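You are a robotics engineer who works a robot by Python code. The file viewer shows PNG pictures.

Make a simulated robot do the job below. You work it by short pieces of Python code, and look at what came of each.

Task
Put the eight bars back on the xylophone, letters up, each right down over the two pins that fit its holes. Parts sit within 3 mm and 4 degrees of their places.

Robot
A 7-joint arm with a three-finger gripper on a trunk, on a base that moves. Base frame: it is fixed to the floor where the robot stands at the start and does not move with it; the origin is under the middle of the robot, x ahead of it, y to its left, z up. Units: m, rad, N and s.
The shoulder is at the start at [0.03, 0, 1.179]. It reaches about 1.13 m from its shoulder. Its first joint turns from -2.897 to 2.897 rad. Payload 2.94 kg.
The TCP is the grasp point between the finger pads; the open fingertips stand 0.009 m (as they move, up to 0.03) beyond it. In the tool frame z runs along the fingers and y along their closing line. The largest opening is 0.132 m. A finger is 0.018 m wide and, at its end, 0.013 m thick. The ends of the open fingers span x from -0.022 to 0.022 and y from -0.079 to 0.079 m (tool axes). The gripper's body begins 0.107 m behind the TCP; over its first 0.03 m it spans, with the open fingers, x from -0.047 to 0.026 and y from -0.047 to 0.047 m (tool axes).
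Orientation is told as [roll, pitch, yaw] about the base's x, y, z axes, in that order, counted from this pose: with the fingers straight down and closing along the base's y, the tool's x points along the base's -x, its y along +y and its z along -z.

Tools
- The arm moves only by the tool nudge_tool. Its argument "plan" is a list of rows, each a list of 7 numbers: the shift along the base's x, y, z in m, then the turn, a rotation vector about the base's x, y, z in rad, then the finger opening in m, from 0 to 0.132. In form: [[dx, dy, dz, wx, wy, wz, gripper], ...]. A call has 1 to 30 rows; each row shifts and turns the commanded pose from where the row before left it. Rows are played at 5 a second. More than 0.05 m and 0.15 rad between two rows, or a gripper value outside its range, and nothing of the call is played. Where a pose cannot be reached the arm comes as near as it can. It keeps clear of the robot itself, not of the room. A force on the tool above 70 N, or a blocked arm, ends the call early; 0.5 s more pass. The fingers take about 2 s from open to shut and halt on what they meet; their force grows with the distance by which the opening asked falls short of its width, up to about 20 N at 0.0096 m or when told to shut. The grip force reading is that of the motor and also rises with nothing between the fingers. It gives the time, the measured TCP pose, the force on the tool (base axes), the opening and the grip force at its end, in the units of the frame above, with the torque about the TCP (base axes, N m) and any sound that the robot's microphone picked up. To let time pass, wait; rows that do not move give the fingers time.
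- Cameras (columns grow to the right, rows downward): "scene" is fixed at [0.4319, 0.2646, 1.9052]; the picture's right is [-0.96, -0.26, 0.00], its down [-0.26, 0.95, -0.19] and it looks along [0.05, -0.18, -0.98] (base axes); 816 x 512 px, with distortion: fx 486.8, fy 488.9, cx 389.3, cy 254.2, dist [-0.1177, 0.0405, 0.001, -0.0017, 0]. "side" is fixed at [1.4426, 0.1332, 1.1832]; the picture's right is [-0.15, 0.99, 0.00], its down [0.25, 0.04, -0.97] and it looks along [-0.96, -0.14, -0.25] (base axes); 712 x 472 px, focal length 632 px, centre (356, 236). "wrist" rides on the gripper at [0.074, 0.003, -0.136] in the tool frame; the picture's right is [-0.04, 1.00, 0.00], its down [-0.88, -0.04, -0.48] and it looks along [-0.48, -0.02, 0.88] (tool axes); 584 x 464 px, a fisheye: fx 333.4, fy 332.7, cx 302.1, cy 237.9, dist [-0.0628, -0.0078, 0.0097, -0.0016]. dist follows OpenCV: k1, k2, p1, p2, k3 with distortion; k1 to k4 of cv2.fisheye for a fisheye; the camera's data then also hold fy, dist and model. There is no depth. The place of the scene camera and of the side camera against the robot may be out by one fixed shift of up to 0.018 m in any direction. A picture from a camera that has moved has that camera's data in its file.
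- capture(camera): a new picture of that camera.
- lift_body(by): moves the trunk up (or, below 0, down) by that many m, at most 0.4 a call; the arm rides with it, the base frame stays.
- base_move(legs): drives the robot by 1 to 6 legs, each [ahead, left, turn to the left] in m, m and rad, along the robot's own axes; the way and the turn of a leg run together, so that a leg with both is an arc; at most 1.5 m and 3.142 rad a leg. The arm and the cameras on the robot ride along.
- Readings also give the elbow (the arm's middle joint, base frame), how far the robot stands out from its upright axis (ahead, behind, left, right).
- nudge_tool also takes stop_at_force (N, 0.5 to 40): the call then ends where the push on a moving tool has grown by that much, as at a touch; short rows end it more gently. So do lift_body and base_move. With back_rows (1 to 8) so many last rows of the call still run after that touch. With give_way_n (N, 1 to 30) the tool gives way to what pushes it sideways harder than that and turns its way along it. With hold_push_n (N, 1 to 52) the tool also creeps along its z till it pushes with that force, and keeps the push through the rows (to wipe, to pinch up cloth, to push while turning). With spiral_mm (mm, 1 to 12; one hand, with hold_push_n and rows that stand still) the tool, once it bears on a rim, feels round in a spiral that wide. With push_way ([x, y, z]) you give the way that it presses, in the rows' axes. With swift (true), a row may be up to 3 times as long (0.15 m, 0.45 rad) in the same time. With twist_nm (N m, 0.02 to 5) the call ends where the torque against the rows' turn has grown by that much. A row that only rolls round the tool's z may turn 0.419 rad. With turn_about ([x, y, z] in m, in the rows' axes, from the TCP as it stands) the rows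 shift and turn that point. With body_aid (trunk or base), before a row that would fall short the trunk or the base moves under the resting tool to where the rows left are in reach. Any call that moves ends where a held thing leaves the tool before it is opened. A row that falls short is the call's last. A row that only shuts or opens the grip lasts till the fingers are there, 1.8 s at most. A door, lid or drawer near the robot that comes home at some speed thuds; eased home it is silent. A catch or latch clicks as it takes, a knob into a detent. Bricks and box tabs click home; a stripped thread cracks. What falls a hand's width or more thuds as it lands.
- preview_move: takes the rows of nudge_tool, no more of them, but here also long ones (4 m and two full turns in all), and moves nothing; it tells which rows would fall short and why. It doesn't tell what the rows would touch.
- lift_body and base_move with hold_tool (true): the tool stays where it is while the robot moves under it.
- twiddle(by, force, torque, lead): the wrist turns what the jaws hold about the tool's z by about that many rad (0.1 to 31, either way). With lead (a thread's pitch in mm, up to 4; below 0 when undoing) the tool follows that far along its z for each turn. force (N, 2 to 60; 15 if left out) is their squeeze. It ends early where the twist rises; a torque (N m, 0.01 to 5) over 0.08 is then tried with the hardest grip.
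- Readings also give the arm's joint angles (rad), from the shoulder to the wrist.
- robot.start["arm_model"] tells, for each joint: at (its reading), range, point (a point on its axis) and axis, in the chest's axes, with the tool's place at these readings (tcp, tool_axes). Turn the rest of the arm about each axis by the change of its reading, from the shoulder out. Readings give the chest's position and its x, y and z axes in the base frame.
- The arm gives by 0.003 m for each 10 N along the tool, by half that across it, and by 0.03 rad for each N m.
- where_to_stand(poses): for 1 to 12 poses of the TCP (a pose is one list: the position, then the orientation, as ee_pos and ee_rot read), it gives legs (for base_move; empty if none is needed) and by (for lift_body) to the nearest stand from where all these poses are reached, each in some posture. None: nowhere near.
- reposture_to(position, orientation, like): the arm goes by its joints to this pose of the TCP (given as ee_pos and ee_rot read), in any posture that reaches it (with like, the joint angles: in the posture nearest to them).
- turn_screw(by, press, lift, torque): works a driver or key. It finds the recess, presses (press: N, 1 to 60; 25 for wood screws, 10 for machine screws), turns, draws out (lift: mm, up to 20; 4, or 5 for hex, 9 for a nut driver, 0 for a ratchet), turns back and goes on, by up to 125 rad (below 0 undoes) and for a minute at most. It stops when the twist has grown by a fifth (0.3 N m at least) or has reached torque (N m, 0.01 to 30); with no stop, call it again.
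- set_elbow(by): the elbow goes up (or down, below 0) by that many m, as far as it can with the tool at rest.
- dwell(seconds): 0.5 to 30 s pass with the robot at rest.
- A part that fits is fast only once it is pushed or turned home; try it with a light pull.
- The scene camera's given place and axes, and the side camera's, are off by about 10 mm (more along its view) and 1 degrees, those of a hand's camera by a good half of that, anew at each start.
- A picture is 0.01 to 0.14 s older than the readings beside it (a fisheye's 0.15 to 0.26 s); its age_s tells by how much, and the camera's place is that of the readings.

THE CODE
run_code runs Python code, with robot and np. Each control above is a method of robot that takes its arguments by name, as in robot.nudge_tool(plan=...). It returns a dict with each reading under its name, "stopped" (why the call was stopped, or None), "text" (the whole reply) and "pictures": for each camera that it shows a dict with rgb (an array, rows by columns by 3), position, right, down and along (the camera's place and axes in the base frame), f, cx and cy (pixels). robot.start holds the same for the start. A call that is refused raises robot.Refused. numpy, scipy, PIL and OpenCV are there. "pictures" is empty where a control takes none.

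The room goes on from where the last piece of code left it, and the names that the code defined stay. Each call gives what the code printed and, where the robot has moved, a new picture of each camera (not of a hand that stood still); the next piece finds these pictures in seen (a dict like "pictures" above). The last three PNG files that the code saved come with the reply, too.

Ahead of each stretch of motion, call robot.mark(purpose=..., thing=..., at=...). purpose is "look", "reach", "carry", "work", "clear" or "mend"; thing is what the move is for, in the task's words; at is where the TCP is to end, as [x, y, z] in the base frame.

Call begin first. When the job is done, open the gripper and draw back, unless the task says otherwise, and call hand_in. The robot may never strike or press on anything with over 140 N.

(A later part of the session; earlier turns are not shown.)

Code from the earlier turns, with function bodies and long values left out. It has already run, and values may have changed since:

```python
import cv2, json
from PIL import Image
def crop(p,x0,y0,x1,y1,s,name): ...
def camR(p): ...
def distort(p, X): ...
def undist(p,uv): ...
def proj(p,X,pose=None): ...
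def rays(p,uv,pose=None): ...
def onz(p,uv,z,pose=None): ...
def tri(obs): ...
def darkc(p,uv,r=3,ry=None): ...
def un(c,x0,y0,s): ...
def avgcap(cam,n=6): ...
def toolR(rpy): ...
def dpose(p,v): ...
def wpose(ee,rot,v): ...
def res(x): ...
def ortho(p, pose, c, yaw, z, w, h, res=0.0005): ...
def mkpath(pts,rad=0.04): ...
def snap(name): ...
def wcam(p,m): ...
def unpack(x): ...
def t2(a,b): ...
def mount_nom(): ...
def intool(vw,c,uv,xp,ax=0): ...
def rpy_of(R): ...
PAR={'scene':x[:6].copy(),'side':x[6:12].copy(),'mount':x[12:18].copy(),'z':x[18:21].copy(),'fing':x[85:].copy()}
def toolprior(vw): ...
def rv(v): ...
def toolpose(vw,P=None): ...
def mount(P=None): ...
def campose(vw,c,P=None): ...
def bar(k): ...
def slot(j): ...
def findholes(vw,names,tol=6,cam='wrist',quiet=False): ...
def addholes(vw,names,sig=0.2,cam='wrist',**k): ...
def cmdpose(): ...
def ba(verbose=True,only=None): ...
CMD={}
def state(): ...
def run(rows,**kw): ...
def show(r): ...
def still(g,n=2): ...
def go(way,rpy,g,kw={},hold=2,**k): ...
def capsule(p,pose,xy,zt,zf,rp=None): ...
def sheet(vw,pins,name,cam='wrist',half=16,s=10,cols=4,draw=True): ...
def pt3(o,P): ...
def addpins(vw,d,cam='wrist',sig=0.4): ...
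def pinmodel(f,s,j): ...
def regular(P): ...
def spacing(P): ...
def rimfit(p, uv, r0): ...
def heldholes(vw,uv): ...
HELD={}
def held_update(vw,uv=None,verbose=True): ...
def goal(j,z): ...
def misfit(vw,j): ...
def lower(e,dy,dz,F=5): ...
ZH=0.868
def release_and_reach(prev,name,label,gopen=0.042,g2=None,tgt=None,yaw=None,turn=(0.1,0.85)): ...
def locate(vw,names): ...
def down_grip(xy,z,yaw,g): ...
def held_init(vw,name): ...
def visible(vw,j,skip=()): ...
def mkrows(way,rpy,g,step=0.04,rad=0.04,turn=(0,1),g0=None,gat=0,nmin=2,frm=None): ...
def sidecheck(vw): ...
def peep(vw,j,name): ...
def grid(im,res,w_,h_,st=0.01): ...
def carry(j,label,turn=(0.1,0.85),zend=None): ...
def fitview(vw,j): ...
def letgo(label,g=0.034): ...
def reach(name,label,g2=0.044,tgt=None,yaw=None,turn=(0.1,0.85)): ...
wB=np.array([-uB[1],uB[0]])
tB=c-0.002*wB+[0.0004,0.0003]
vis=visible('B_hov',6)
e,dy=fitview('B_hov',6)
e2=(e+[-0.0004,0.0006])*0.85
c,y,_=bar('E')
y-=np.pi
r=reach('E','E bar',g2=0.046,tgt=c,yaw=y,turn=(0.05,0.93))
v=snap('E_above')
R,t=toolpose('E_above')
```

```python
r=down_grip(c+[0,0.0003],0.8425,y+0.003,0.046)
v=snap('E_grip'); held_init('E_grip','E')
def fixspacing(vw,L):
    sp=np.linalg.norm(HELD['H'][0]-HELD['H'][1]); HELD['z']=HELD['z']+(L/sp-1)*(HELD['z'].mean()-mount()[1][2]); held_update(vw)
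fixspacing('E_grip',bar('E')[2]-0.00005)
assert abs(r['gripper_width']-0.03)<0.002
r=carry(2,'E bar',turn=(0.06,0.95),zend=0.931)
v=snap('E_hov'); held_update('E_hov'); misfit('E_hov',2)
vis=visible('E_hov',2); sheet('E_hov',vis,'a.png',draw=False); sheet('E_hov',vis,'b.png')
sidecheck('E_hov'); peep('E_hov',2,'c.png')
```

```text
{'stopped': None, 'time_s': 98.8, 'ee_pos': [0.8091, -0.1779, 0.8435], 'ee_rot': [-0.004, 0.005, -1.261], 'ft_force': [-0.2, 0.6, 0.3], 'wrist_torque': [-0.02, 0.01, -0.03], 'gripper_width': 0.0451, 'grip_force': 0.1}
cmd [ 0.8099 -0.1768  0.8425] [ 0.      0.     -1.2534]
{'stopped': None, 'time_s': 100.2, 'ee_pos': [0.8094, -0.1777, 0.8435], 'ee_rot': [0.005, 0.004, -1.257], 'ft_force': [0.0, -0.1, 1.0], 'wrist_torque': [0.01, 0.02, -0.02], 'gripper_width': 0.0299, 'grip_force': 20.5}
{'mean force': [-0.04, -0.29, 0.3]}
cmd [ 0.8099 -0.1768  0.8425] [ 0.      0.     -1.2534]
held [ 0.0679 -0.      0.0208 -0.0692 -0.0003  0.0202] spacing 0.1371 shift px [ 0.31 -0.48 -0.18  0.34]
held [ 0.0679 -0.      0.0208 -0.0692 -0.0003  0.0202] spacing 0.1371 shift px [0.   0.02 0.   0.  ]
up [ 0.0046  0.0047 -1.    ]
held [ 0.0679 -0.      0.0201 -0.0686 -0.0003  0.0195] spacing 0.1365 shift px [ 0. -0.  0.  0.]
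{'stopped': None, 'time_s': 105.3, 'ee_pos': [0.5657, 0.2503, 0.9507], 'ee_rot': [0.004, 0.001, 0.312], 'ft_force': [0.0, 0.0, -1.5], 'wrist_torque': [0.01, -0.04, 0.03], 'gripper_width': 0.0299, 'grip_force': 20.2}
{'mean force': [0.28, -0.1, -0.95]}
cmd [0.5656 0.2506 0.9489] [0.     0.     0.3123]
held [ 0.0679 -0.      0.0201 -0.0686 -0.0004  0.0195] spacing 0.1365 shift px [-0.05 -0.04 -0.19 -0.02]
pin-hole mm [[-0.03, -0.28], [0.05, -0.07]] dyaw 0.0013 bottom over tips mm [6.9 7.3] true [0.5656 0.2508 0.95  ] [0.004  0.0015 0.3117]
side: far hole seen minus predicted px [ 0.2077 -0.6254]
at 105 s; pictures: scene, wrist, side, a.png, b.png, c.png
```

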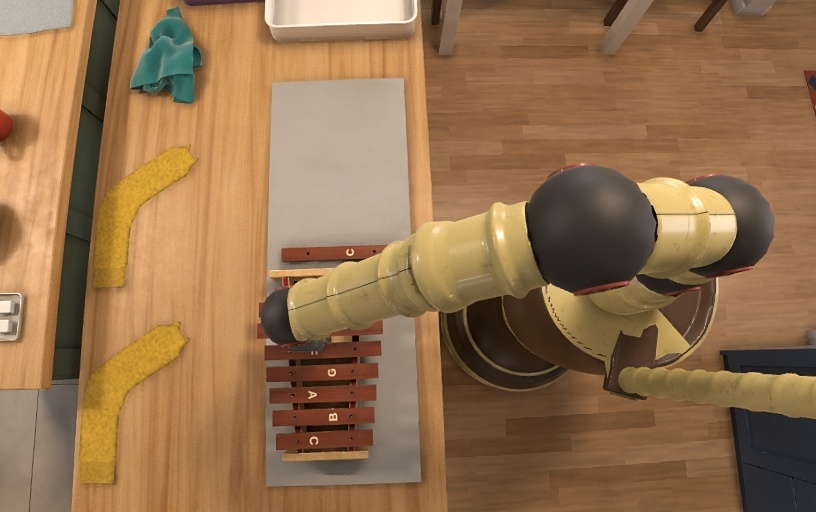

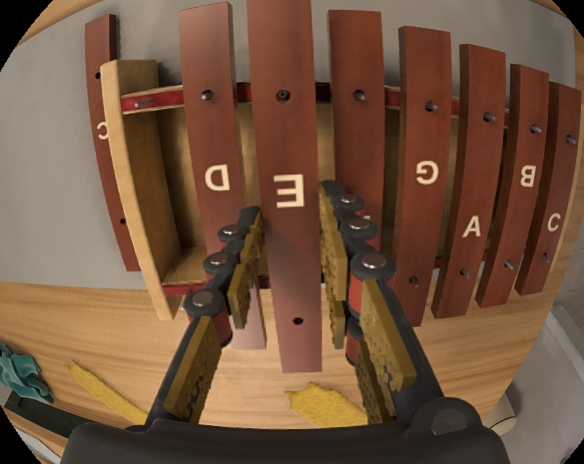

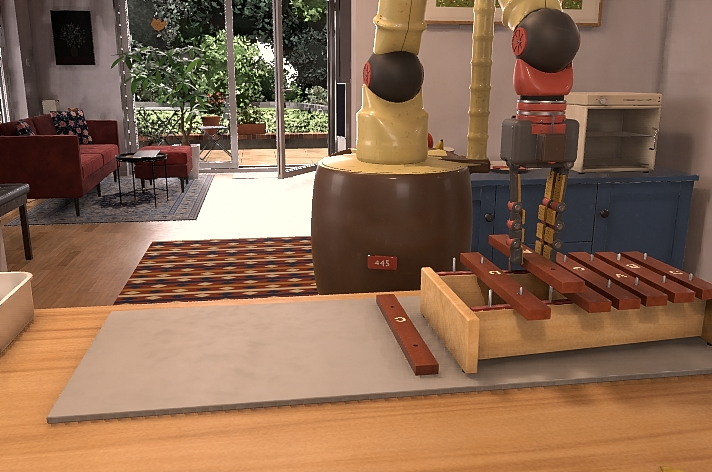

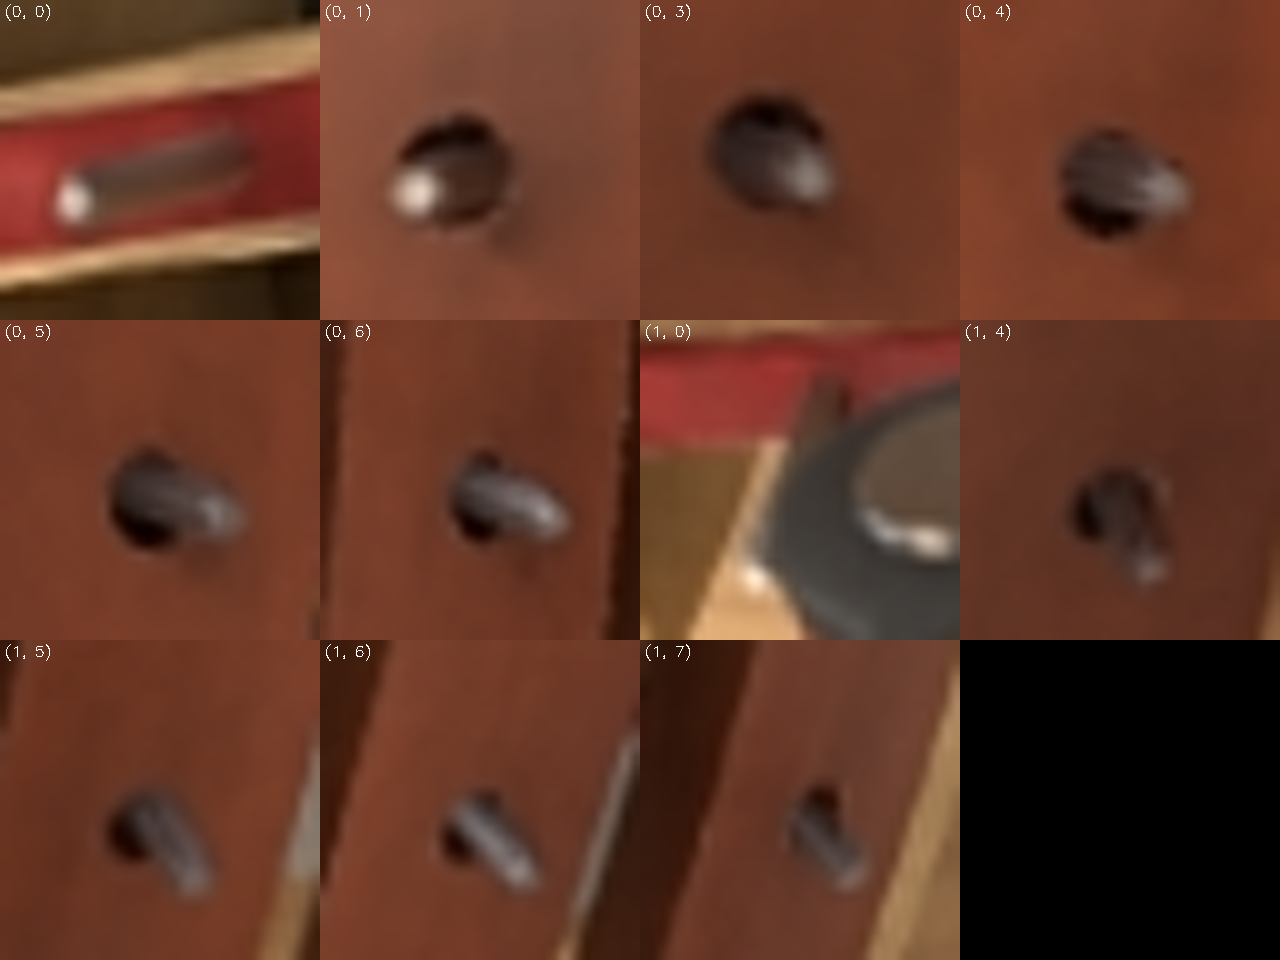

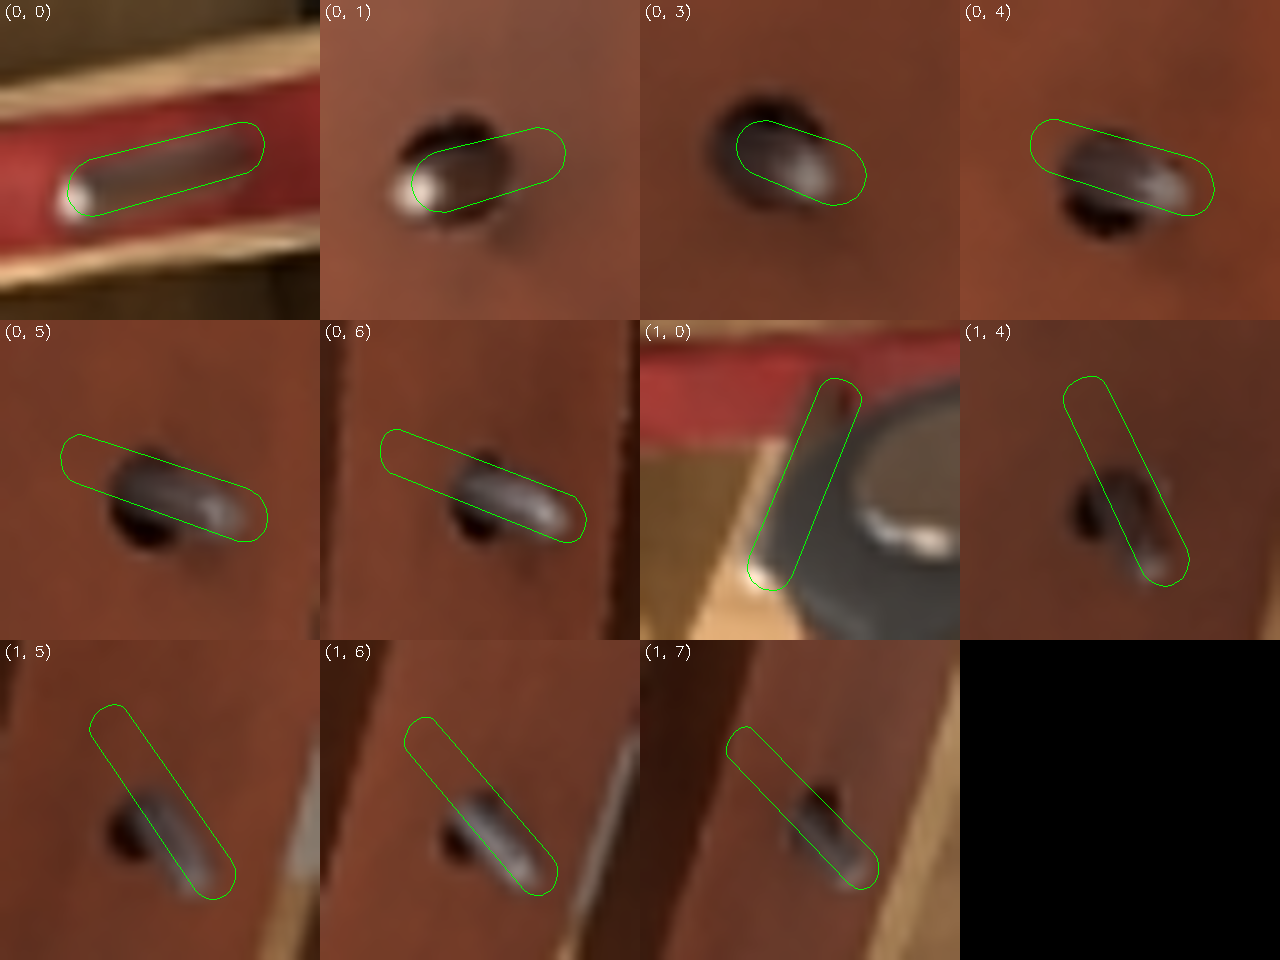

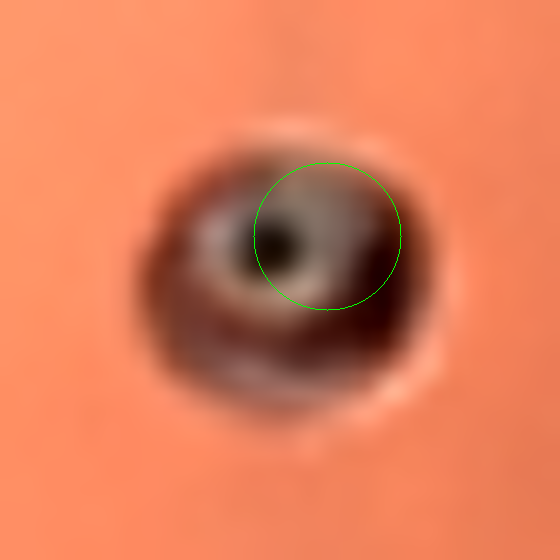

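```python
addpins('E_hov',{(0,0):((83,196),(230,156)),(0,1):((422,189),None),(0,3):((805,175),None),(0,4):((1163,189),None),(0,5):((219,515),None),(0,6):((546,517),None),(1,4):((1145,561),None),(1,5):((193,875),None),(1,6):((519,871),None),(1,7):((846,870),None),(1,0):(None,(829,395))})
e,dy=fitview('E_hov',2)
e2=(e+[-0.0004,0.0011])*0.85; print(e2)
assert np.linalg.norm(e2)<0.002 and abs(dy)<0.012
r=lower(e2,dy*0.7,toolpose('E_hov')[1][2]-0.9308,F=4)
v=snap('E_set'); misfit('E_set',2)
crop(v['side'],470,205,610,325,7,'a.png')
crop(v['wrist'],190,60,410,350,4,'b.png')
```

```text
rms 0.18 [ 0.0003 -0.      0.0001 -0.0007  0.0011  0.0004]
pin-hole mm [[0.67, -1.39], [0.75, -1.19]] dyaw 0.0012 bottom over tips mm [7.3 7.7] true [0.5649 0.2519 0.9504] [0.0042 0.0014 0.3118]
side: far hole seen minus predicted px [-0.6279 -0.1635]
[ 0.0003 -0.0002]
{'stopped': None, 'time_s': 107.0, 'ee_pos': [0.5654, 0.25, 0.9293], 'ee_rot': [0.002, 0.001, 0.312], 'ft_force': [0.0, 0.2, -1.0], 'wrist_torque': [0.01, 0.04, 0.0], 'gripper_width': 0.0299, 'grip_force': 19.6}
cmd [0.5658 0.2504 0.9293] [0.     0.     0.3132]
pin-hole mm [[0.22, 0.7], [0.3, 0.88]] dyaw 0.0011 bottom over tips mm [-13.6 -13.1] true [0.5653 0.2498 0.9295] [0.0024 0.001  0.312 ]
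at 107 s; pictures: scene, wrist, side, a.png, b.png
```

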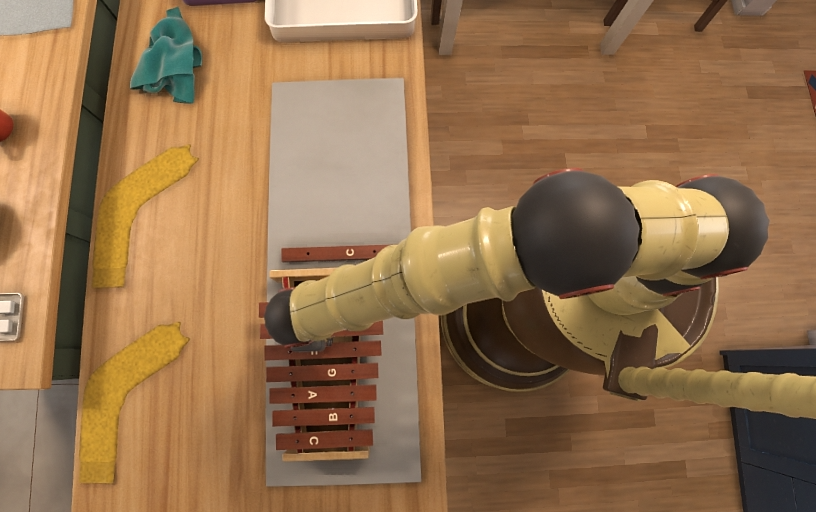

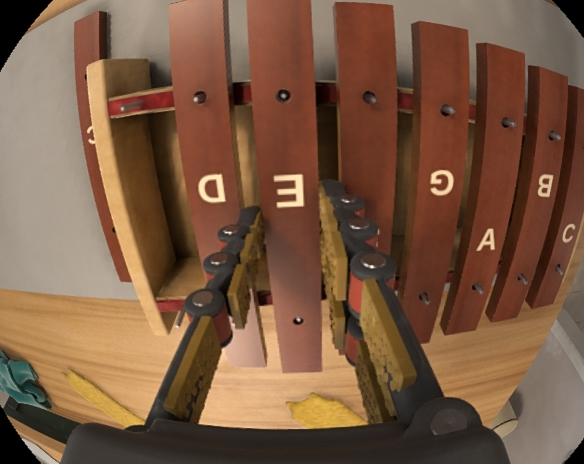

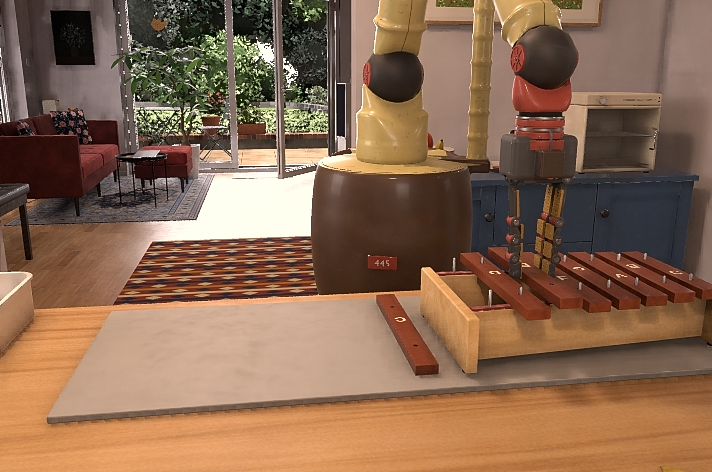

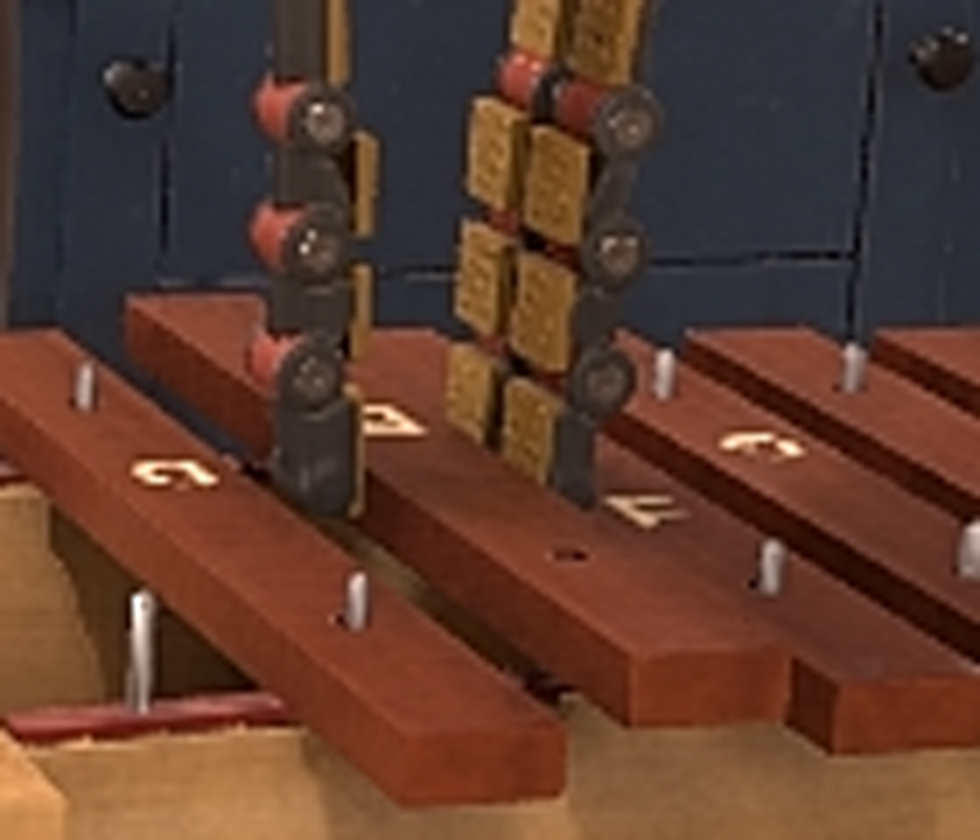

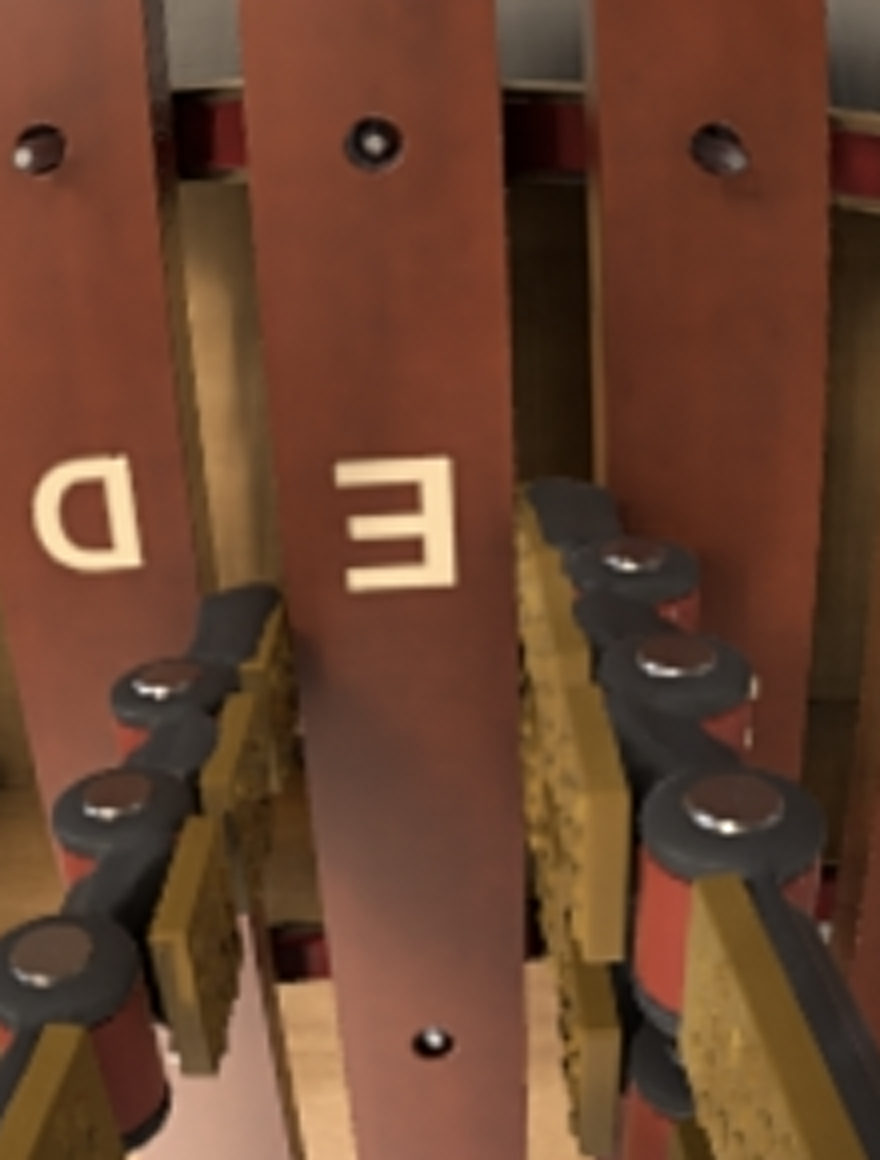

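```python
r=letgo('E bar')
v=snap('E_rel'); crop(v['side'],470,205,610,325,7,'a.png')
c,y,_=bar('C'); uC=np.array([np.cos(y),np.sin(y)]); wC=np.array([-uC[1],uC[0]]); tC=c-0.001*wC; p0=CMD['p'].copy()
robot.mark(purpose='reach',thing='long C bar',at=[*tC,0.843])
r=go([[p0[0],p0[1],0.975],[*tC,0.975],[*tC,ZH]],[0,0,y+0.002],0.040,g0=0.034,gat=0.03,step=0.04,rad=[0.035,0.045],turn=(0.1,0.7))
v=snap('C_above'); findholes('C_above','C'); R,t=toolpose('C_above'); print((t[:2]-c)@uC,(t[:2]-c)@wC,rpy_of(R),y)
```

```text
{'stopped': None, 'time_s': 107.8, 'ee_pos': [0.5659, 0.2499, 0.9297], 'ee_rot': [0.002, 0.001, 0.312], 'ft_force': [0.0, 0.3, -1.0], 'wrist_torque': [-0.03, 0.04, -0.02], 'gripper_width': 0.0346, 'grip_force': 0.1}
{'mean force': [0.04, -0.02, -0.42]}
cmd [0.5658 0.2504 0.9293] [0.     0.     0.3132]
{'stopped': None, 'time_s': 110.9, 'ee_pos': [0.5833, 0.0741, 0.8685], 'ee_rot': [-0.001, 0.0, 0.301], 'ft_force': [-0.7, 0.1, 0.3], 'wrist_torque': [-0.02, 0.03, 0.0], 'gripper_width': 0.0395, 'grip_force': 0.1}
{'mean force': [-0.36, -0.35, -0.27]}
cmd [0.5842 0.0736 0.868 ] [0.     0.     0.3021]
('C', 0) [286.   82.6] [-0.1  -1.47] 2 True
('C', 1) [299.5 302.6] [-0.04 -0.67] 27 True
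-0.0007538733885103897 -0.00039964425280428613 [-0.0017  0.0009  0.3015] 0.30008421124019014
at 111 s; pictures: scene, wrist, side, a.png
```

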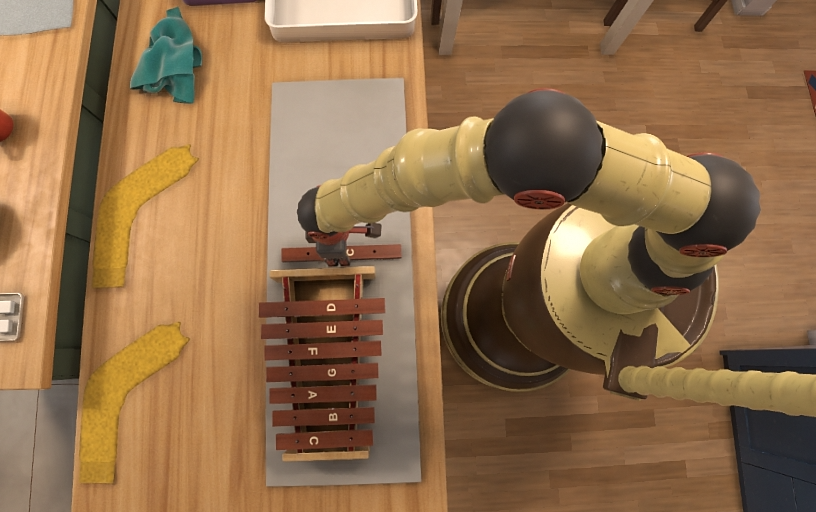

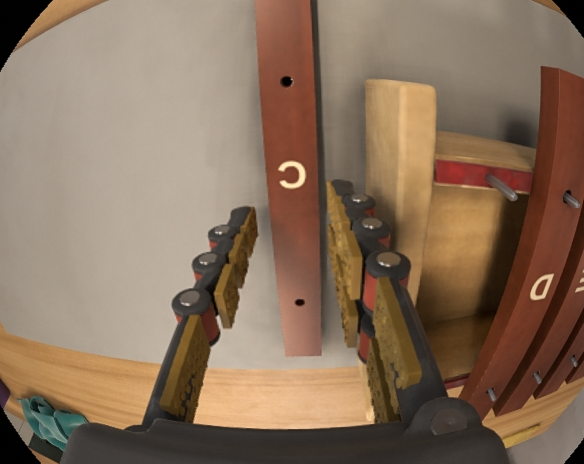

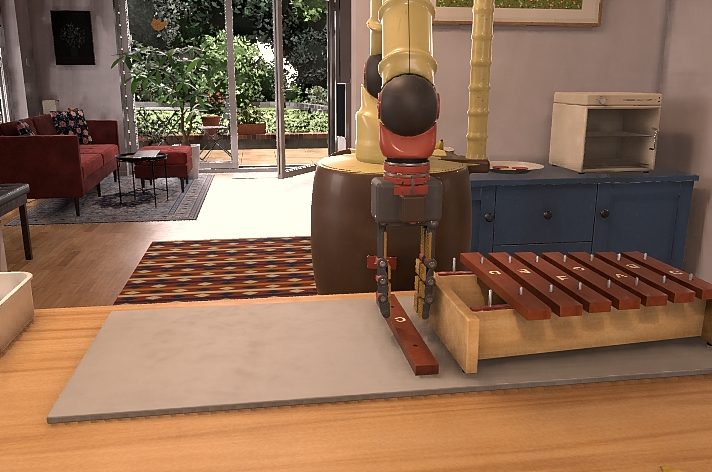

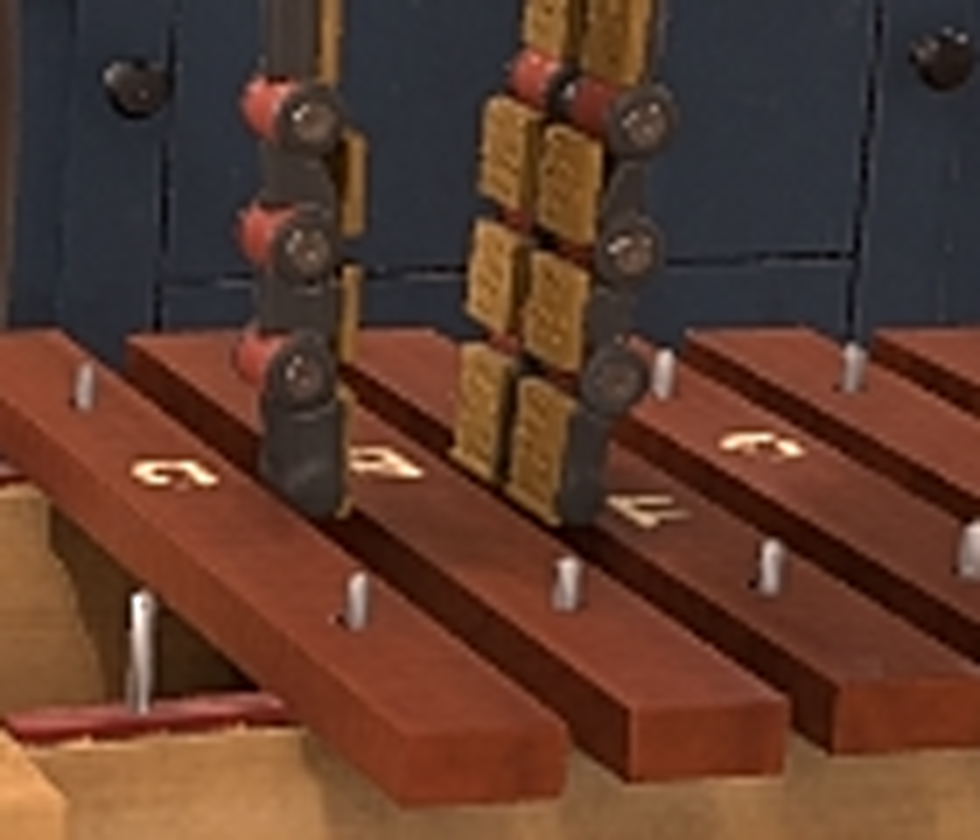

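```python
r=down_grip(tC,0.8425,y+0.002,0.040)
v=snap('C_grip'); held_init('C_grip','C'); fixspacing('C_grip',bar('C')[2]-0.00005)
assert abs(r['gripper_width']-0.03)<0.002
zh=PAR['z'][1]+0.006+0.013+HELD['z'].mean(); g,yaw=goal(0,zh); p0=CMD['p'].copy()
robot.mark(purpose='carry',thing='long C bar',at=[*g[:2],0.93])
r=go([[p0[0],p0[1],0.975],[*g[:2],0.975],g],[0,0,yaw+0.001],0.0,step=0.035,rad=[0.045,0.03],turn=(0.4,0.9),hold=3)
v=snap('C_hov'); held_update('C_hov'); misfit('C_hov',0)
vis=visible('C_hov',0); sheet('C_hov',vis,'a.png',draw=False); sheet('C_hov',vis,'b.png')
sidecheck('C_hov'); peep('C_hov',0,'c.png')
```

```text
{'stopped': None, 'time_s': 112.0, 'ee_pos': [0.5839, 0.0728, 0.8428], 'ee_rot': [-0.001, 0.0, 0.301], 'ft_force': [0.6, -0.4, 0.3], 'wrist_torque': [0.01, 0.0, -0.03], 'gripper_width': 0.0395, 'grip_force': 0.0}
cmd [0.5842 0.0736 0.8425] [0.     0.     0.3021]
{'stopped': None, 'time_s': 113.0, 'ee_pos': [0.5832, 0.0723, 0.8422], 'ee_rot': [-0.001, 0.002, 0.301], 'ft_force': [-0.4, 0.2, -0.2], 'wrist_torque': [0.02, -0.03, -0.04], 'gripper_width': 0.03, 'grip_force': 19.4}
{'mean force': [-0.04, 0.11, 0.0]}
cmd [0.5842 0.0736 0.8425] [0.     0.     0.3021]
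held [ 0.0742 -0.0001  0.0203 -0.0743 -0.0004  0.02  ] spacing 0.1485 shift px [ 0.19 -0.88 -0.32 -1.15]
held [ 0.0742 -0.0001  0.0203 -0.0743 -0.0004  0.02  ] spacing 0.1485 shift px [-0.01  0.   -0.   -0.  ]
up [ 0.0016 -0.0025 -1.    ]
held [ 0.0742 -0.0001  0.0209 -0.0749 -0.0004  0.0207] spacing 0.1491 shift px [-0.05  0.01  0.    0.  ]
{'stopped': None, 'time_s': 116.1, 'ee_pos': [0.5916, 0.1681, 0.9498], 'ee_rot': [0.001, 0.005, 0.309], 'ft_force': [-0.7, -0.5, -0.6], 'wrist_torque': [0.01, 0.02, 0.0], 'gripper_width': 0.03, 'grip_force': 19.4}
{'mean force': [0.01, -0.23, -1.04]}
cmd [0.5918 0.1686 0.9499] [0.     0.     0.3128]
held [ 0.0741 -0.      0.0209 -0.0749 -0.0005  0.0207] spacing 0.149 shift px [ 0.26  0.12 -0.17 -0.04]
pin-hole mm [[0.06, -0.38], [0.2, 0.23]] dyaw 0.0036 bottom over tips mm [6.3 5.8] true [0.5918 0.1686 0.9499] [0.0017 0.0051 0.3097]
side: far hole seen minus predicted px [ 0.4642 -0.4334]
at 116 s; pictures: scene, wrist, side, a.png, b.png, c.png
```

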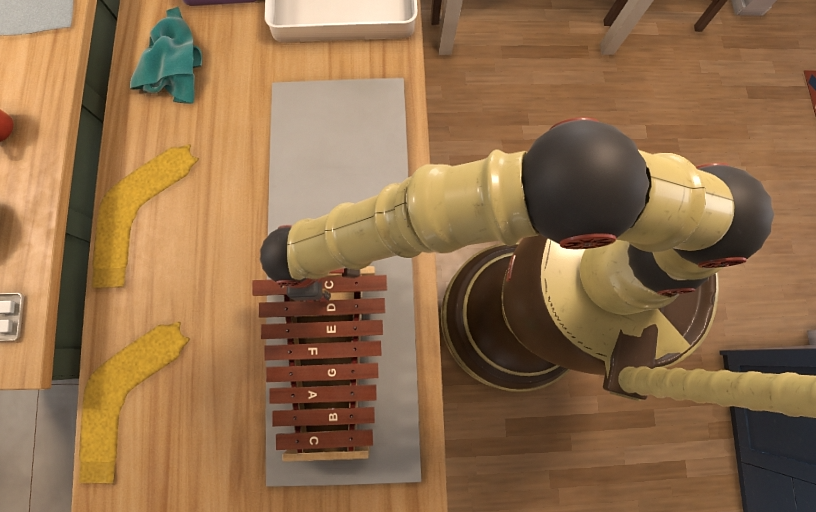

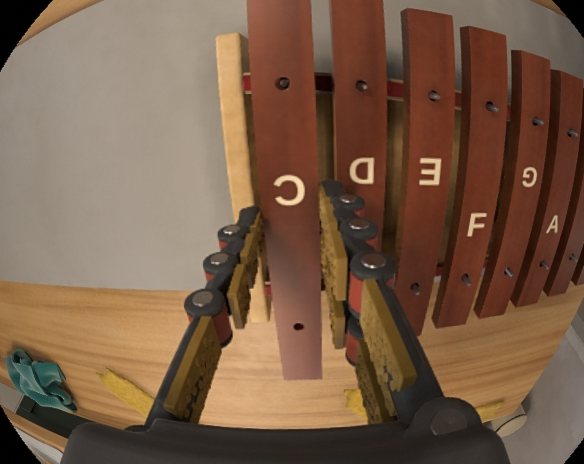

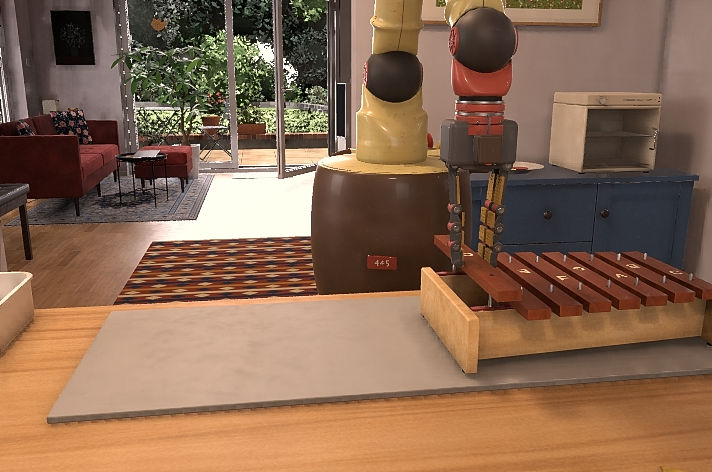

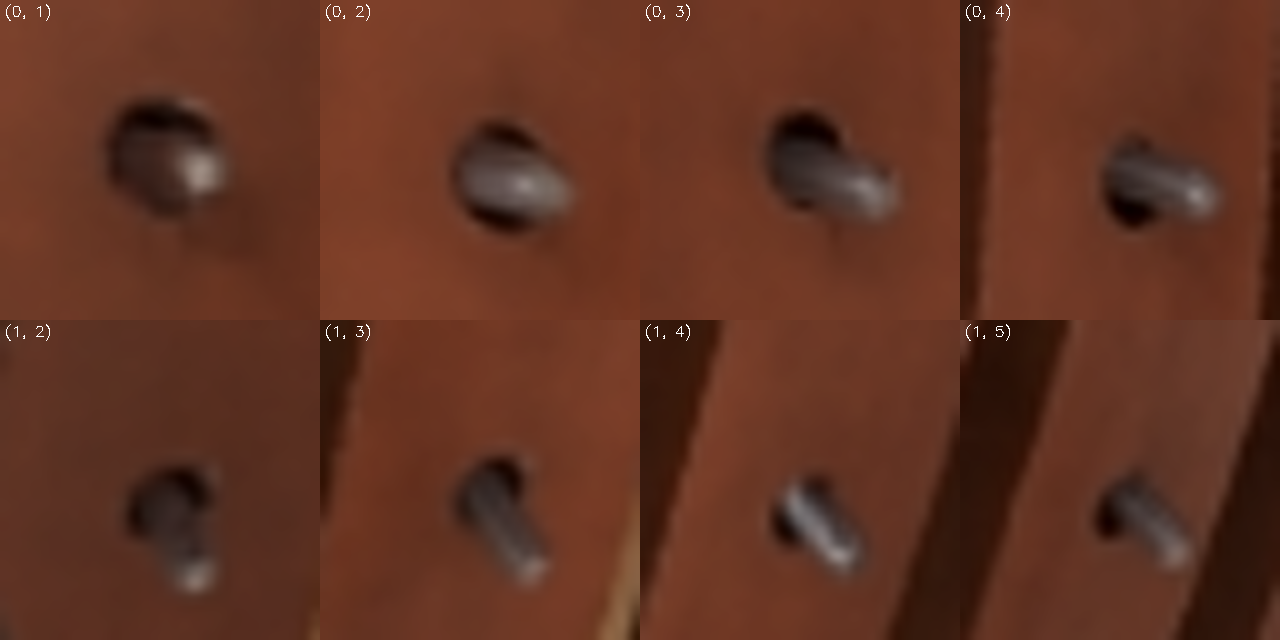

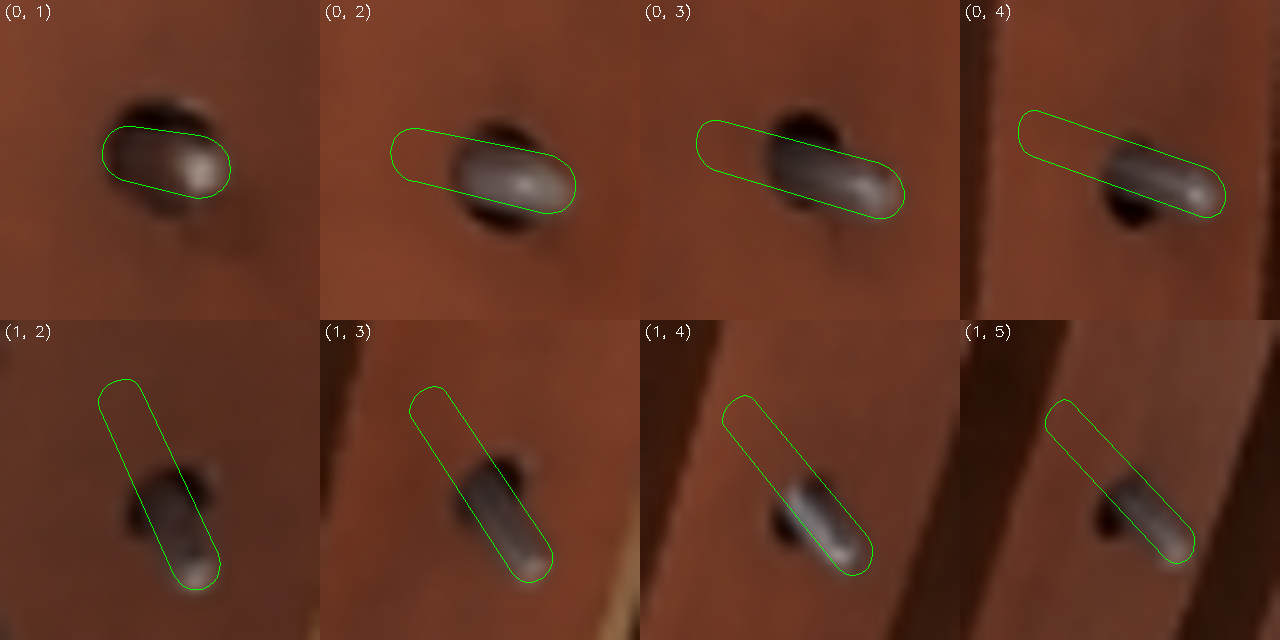

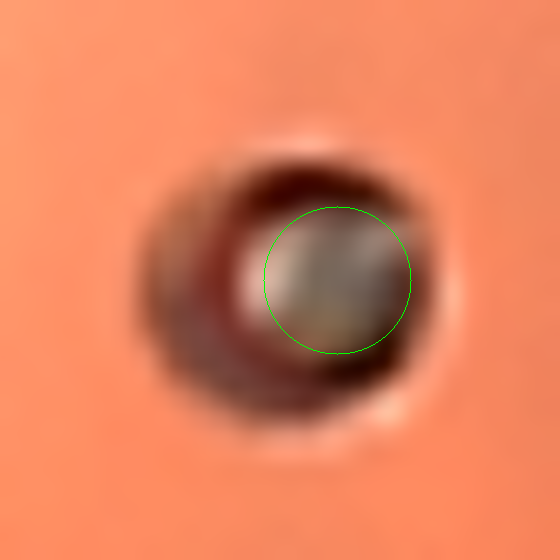

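```python
r=lower([0,0],0.002,0.9499-0.9303,F=4)
v=snap('C_set'); misfit('C_set',0)
crop(v['side'],415,210,555,330,7,'a.png')
crop(v['wrist'],190,60,410,350,4,'b.png')
```

```text
{'stopped': None, 'time_s': 117.7, 'ee_pos': [0.5922, 0.168, 0.9313], 'ee_rot': [-0.001, 0.008, 0.309], 'ft_force': [0.3, 0.1, -0.8], 'wrist_torque': [0.02, -0.01, -0.02], 'gripper_width': 0.03, 'grip_force': 20.6}
cmd [0.5918 0.1686 0.9303] [0.     0.     0.3148]
pin-hole mm [[-0.44, -0.4], [-0.29, 0.19]] dyaw 0.0035 bottom over tips mm [-13.2 -13.9] true [0.5923 0.1687 0.9303] [-0.0003  0.0068  0.3099]
at 118 s; pictures: scene, wrist, side, a.png, b.png
```

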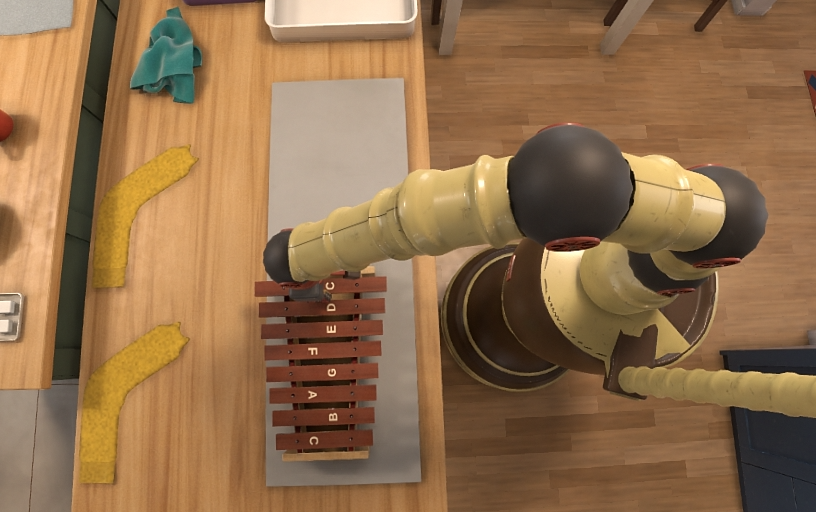

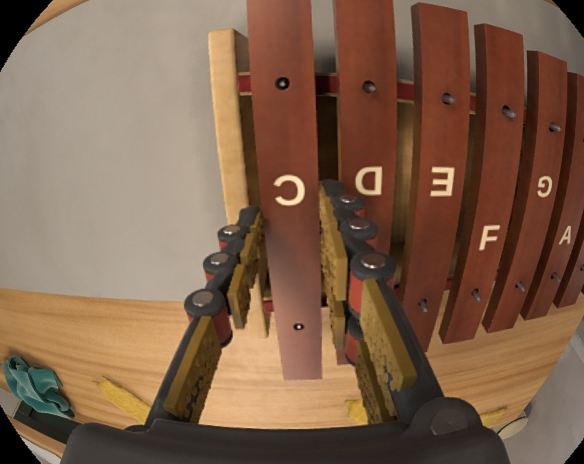

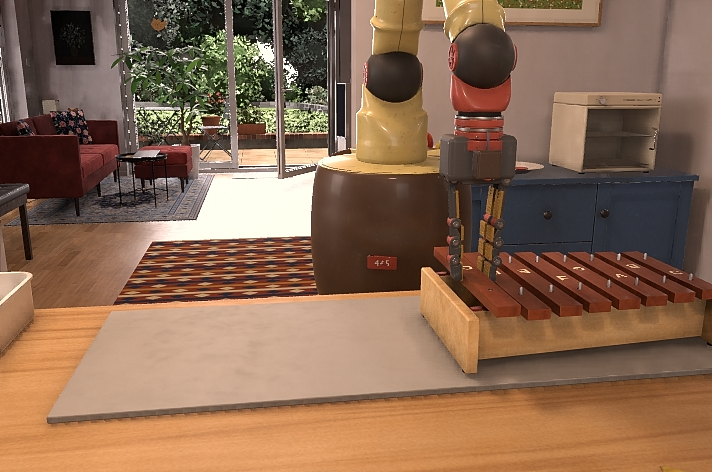

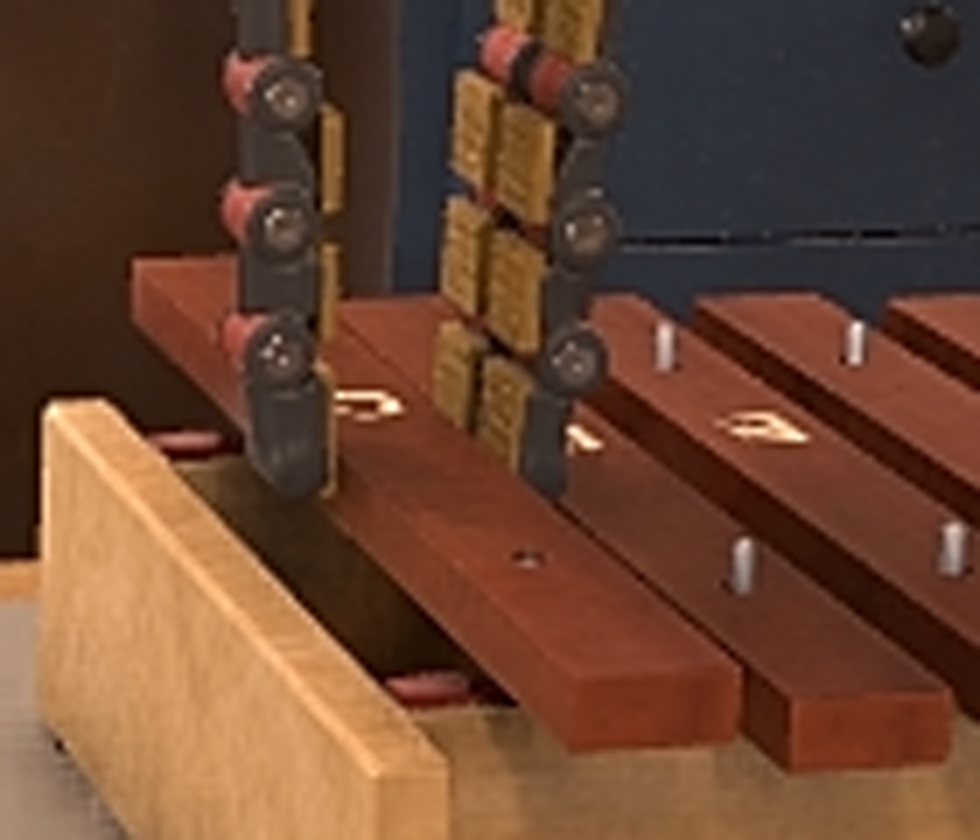

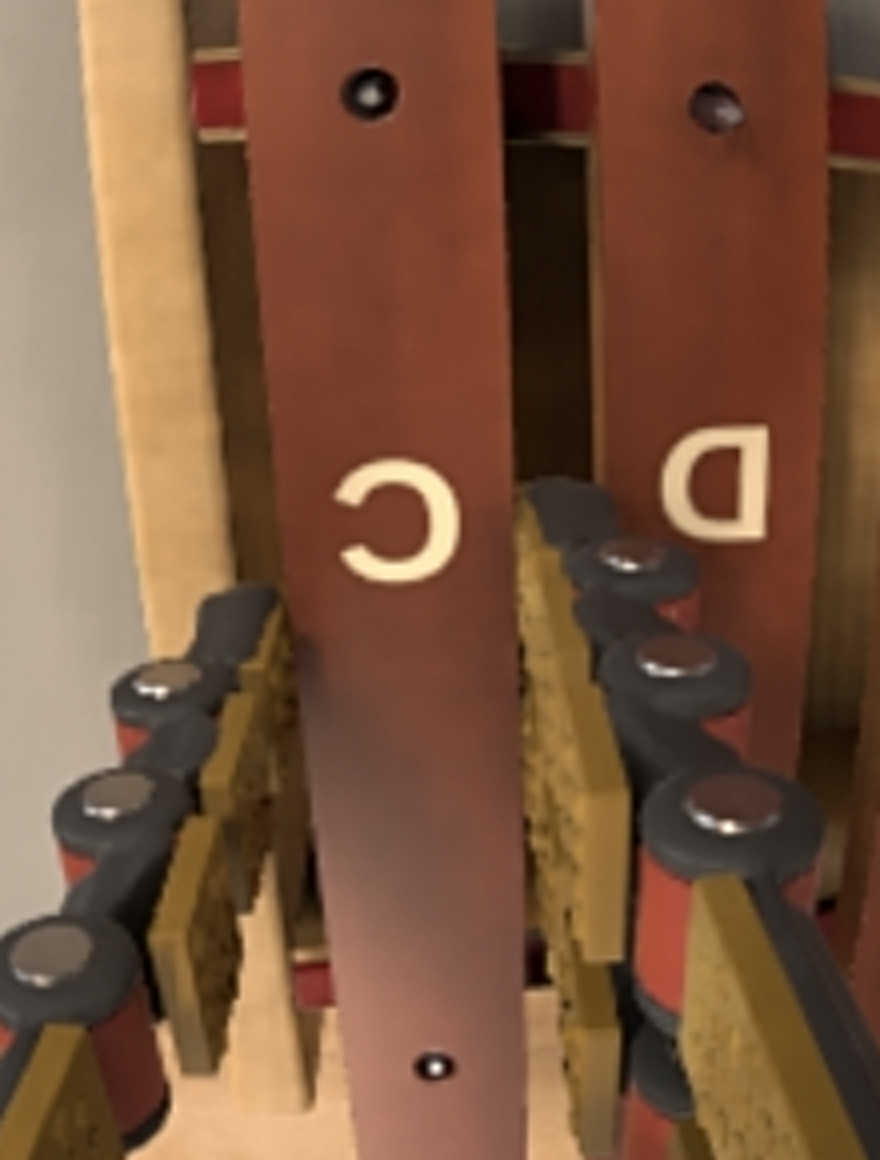

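```python
r=letgo('long C bar')
p0=CMD['p'].copy(); pe=[0.56,0.04,1.07]
robot.mark(purpose='clear',thing='xylophone',at=pe)
r=go([[p0[0],p0[1],1.0],pe],None,0.132,g0=0.034,gat=0.02,step=0.035,rad=0.05)
v=snap('end')
def overlay(cam,x0,y0,x1,y1,s,name):
    p=v[cam]; im=cv2.resize(np.clip(p['rgb'][y0:y1,x0:x1],0,255).astype(np.uint8),None,fx=s,fy=s,interpolation=cv2.INTER_CUBIC)
    for j in range(8):
        c,y,l=slot(j); u_=np.array([np.cos(y),np.sin(y)]); w_=np.array([-u_[1],u_[0]]); L=l/0.552/2
        W=np.array([[*(c+a*L*u_+b*0.015*w_),PAR['z'][2]+0.013] for a,b in [(1,1),(1,-1),(-1,-1),(-1,1)]])
        q=(proj(p,W,campose('end',cam))-[x0,y0]+.5)*s-.5; cv2.polylines(im,[np.round(q).astype(np.int32)],True,(0,255,0),1)
    Image.fromarray(im).save(name)
overlay('side',415,235,712,345,5,'a.png'); overlay('scene',245,260,400,470,5,'b.png')
crop(v['side'],415,235,712,345,5,'c.png')
```

```text
{'stopped': None, 'time_s': 118.7, 'ee_pos': [0.5918, 0.1682, 0.9312], 'ee_rot': [-0.001, 0.008, 0.309], 'ft_force': [0.4, 0.2, -0.6], 'wrist_torque': [-0.01, -0.01, -0.02], 'gripper_width': 0.0347, 'grip_force': 0.0}
{'mean force': [-0.19, -0.03, -0.01]}
cmd [0.5918 0.1686 0.9303] [0.     0.     0.3148]
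{'stopped': None, 'time_s': 121.5, 'ee_pos': [0.5598, 0.039, 1.0703], 'ee_rot': [0.003, 0.001, 0.312], 'ft_force': [0.0, -0.3, -0.8], 'wrist_torque': [-0.01, 0.0, 0.0], 'gripper_width': 0.1319, 'grip_force': 0.0}
{'mean force': [-0.59, 0.05, 0.0]}
cmd [0.56 0.04 1.07] [0.     0.     0.3148]
at 122 s; pictures: scene, wrist, side, a.png, b.png, c.png
```

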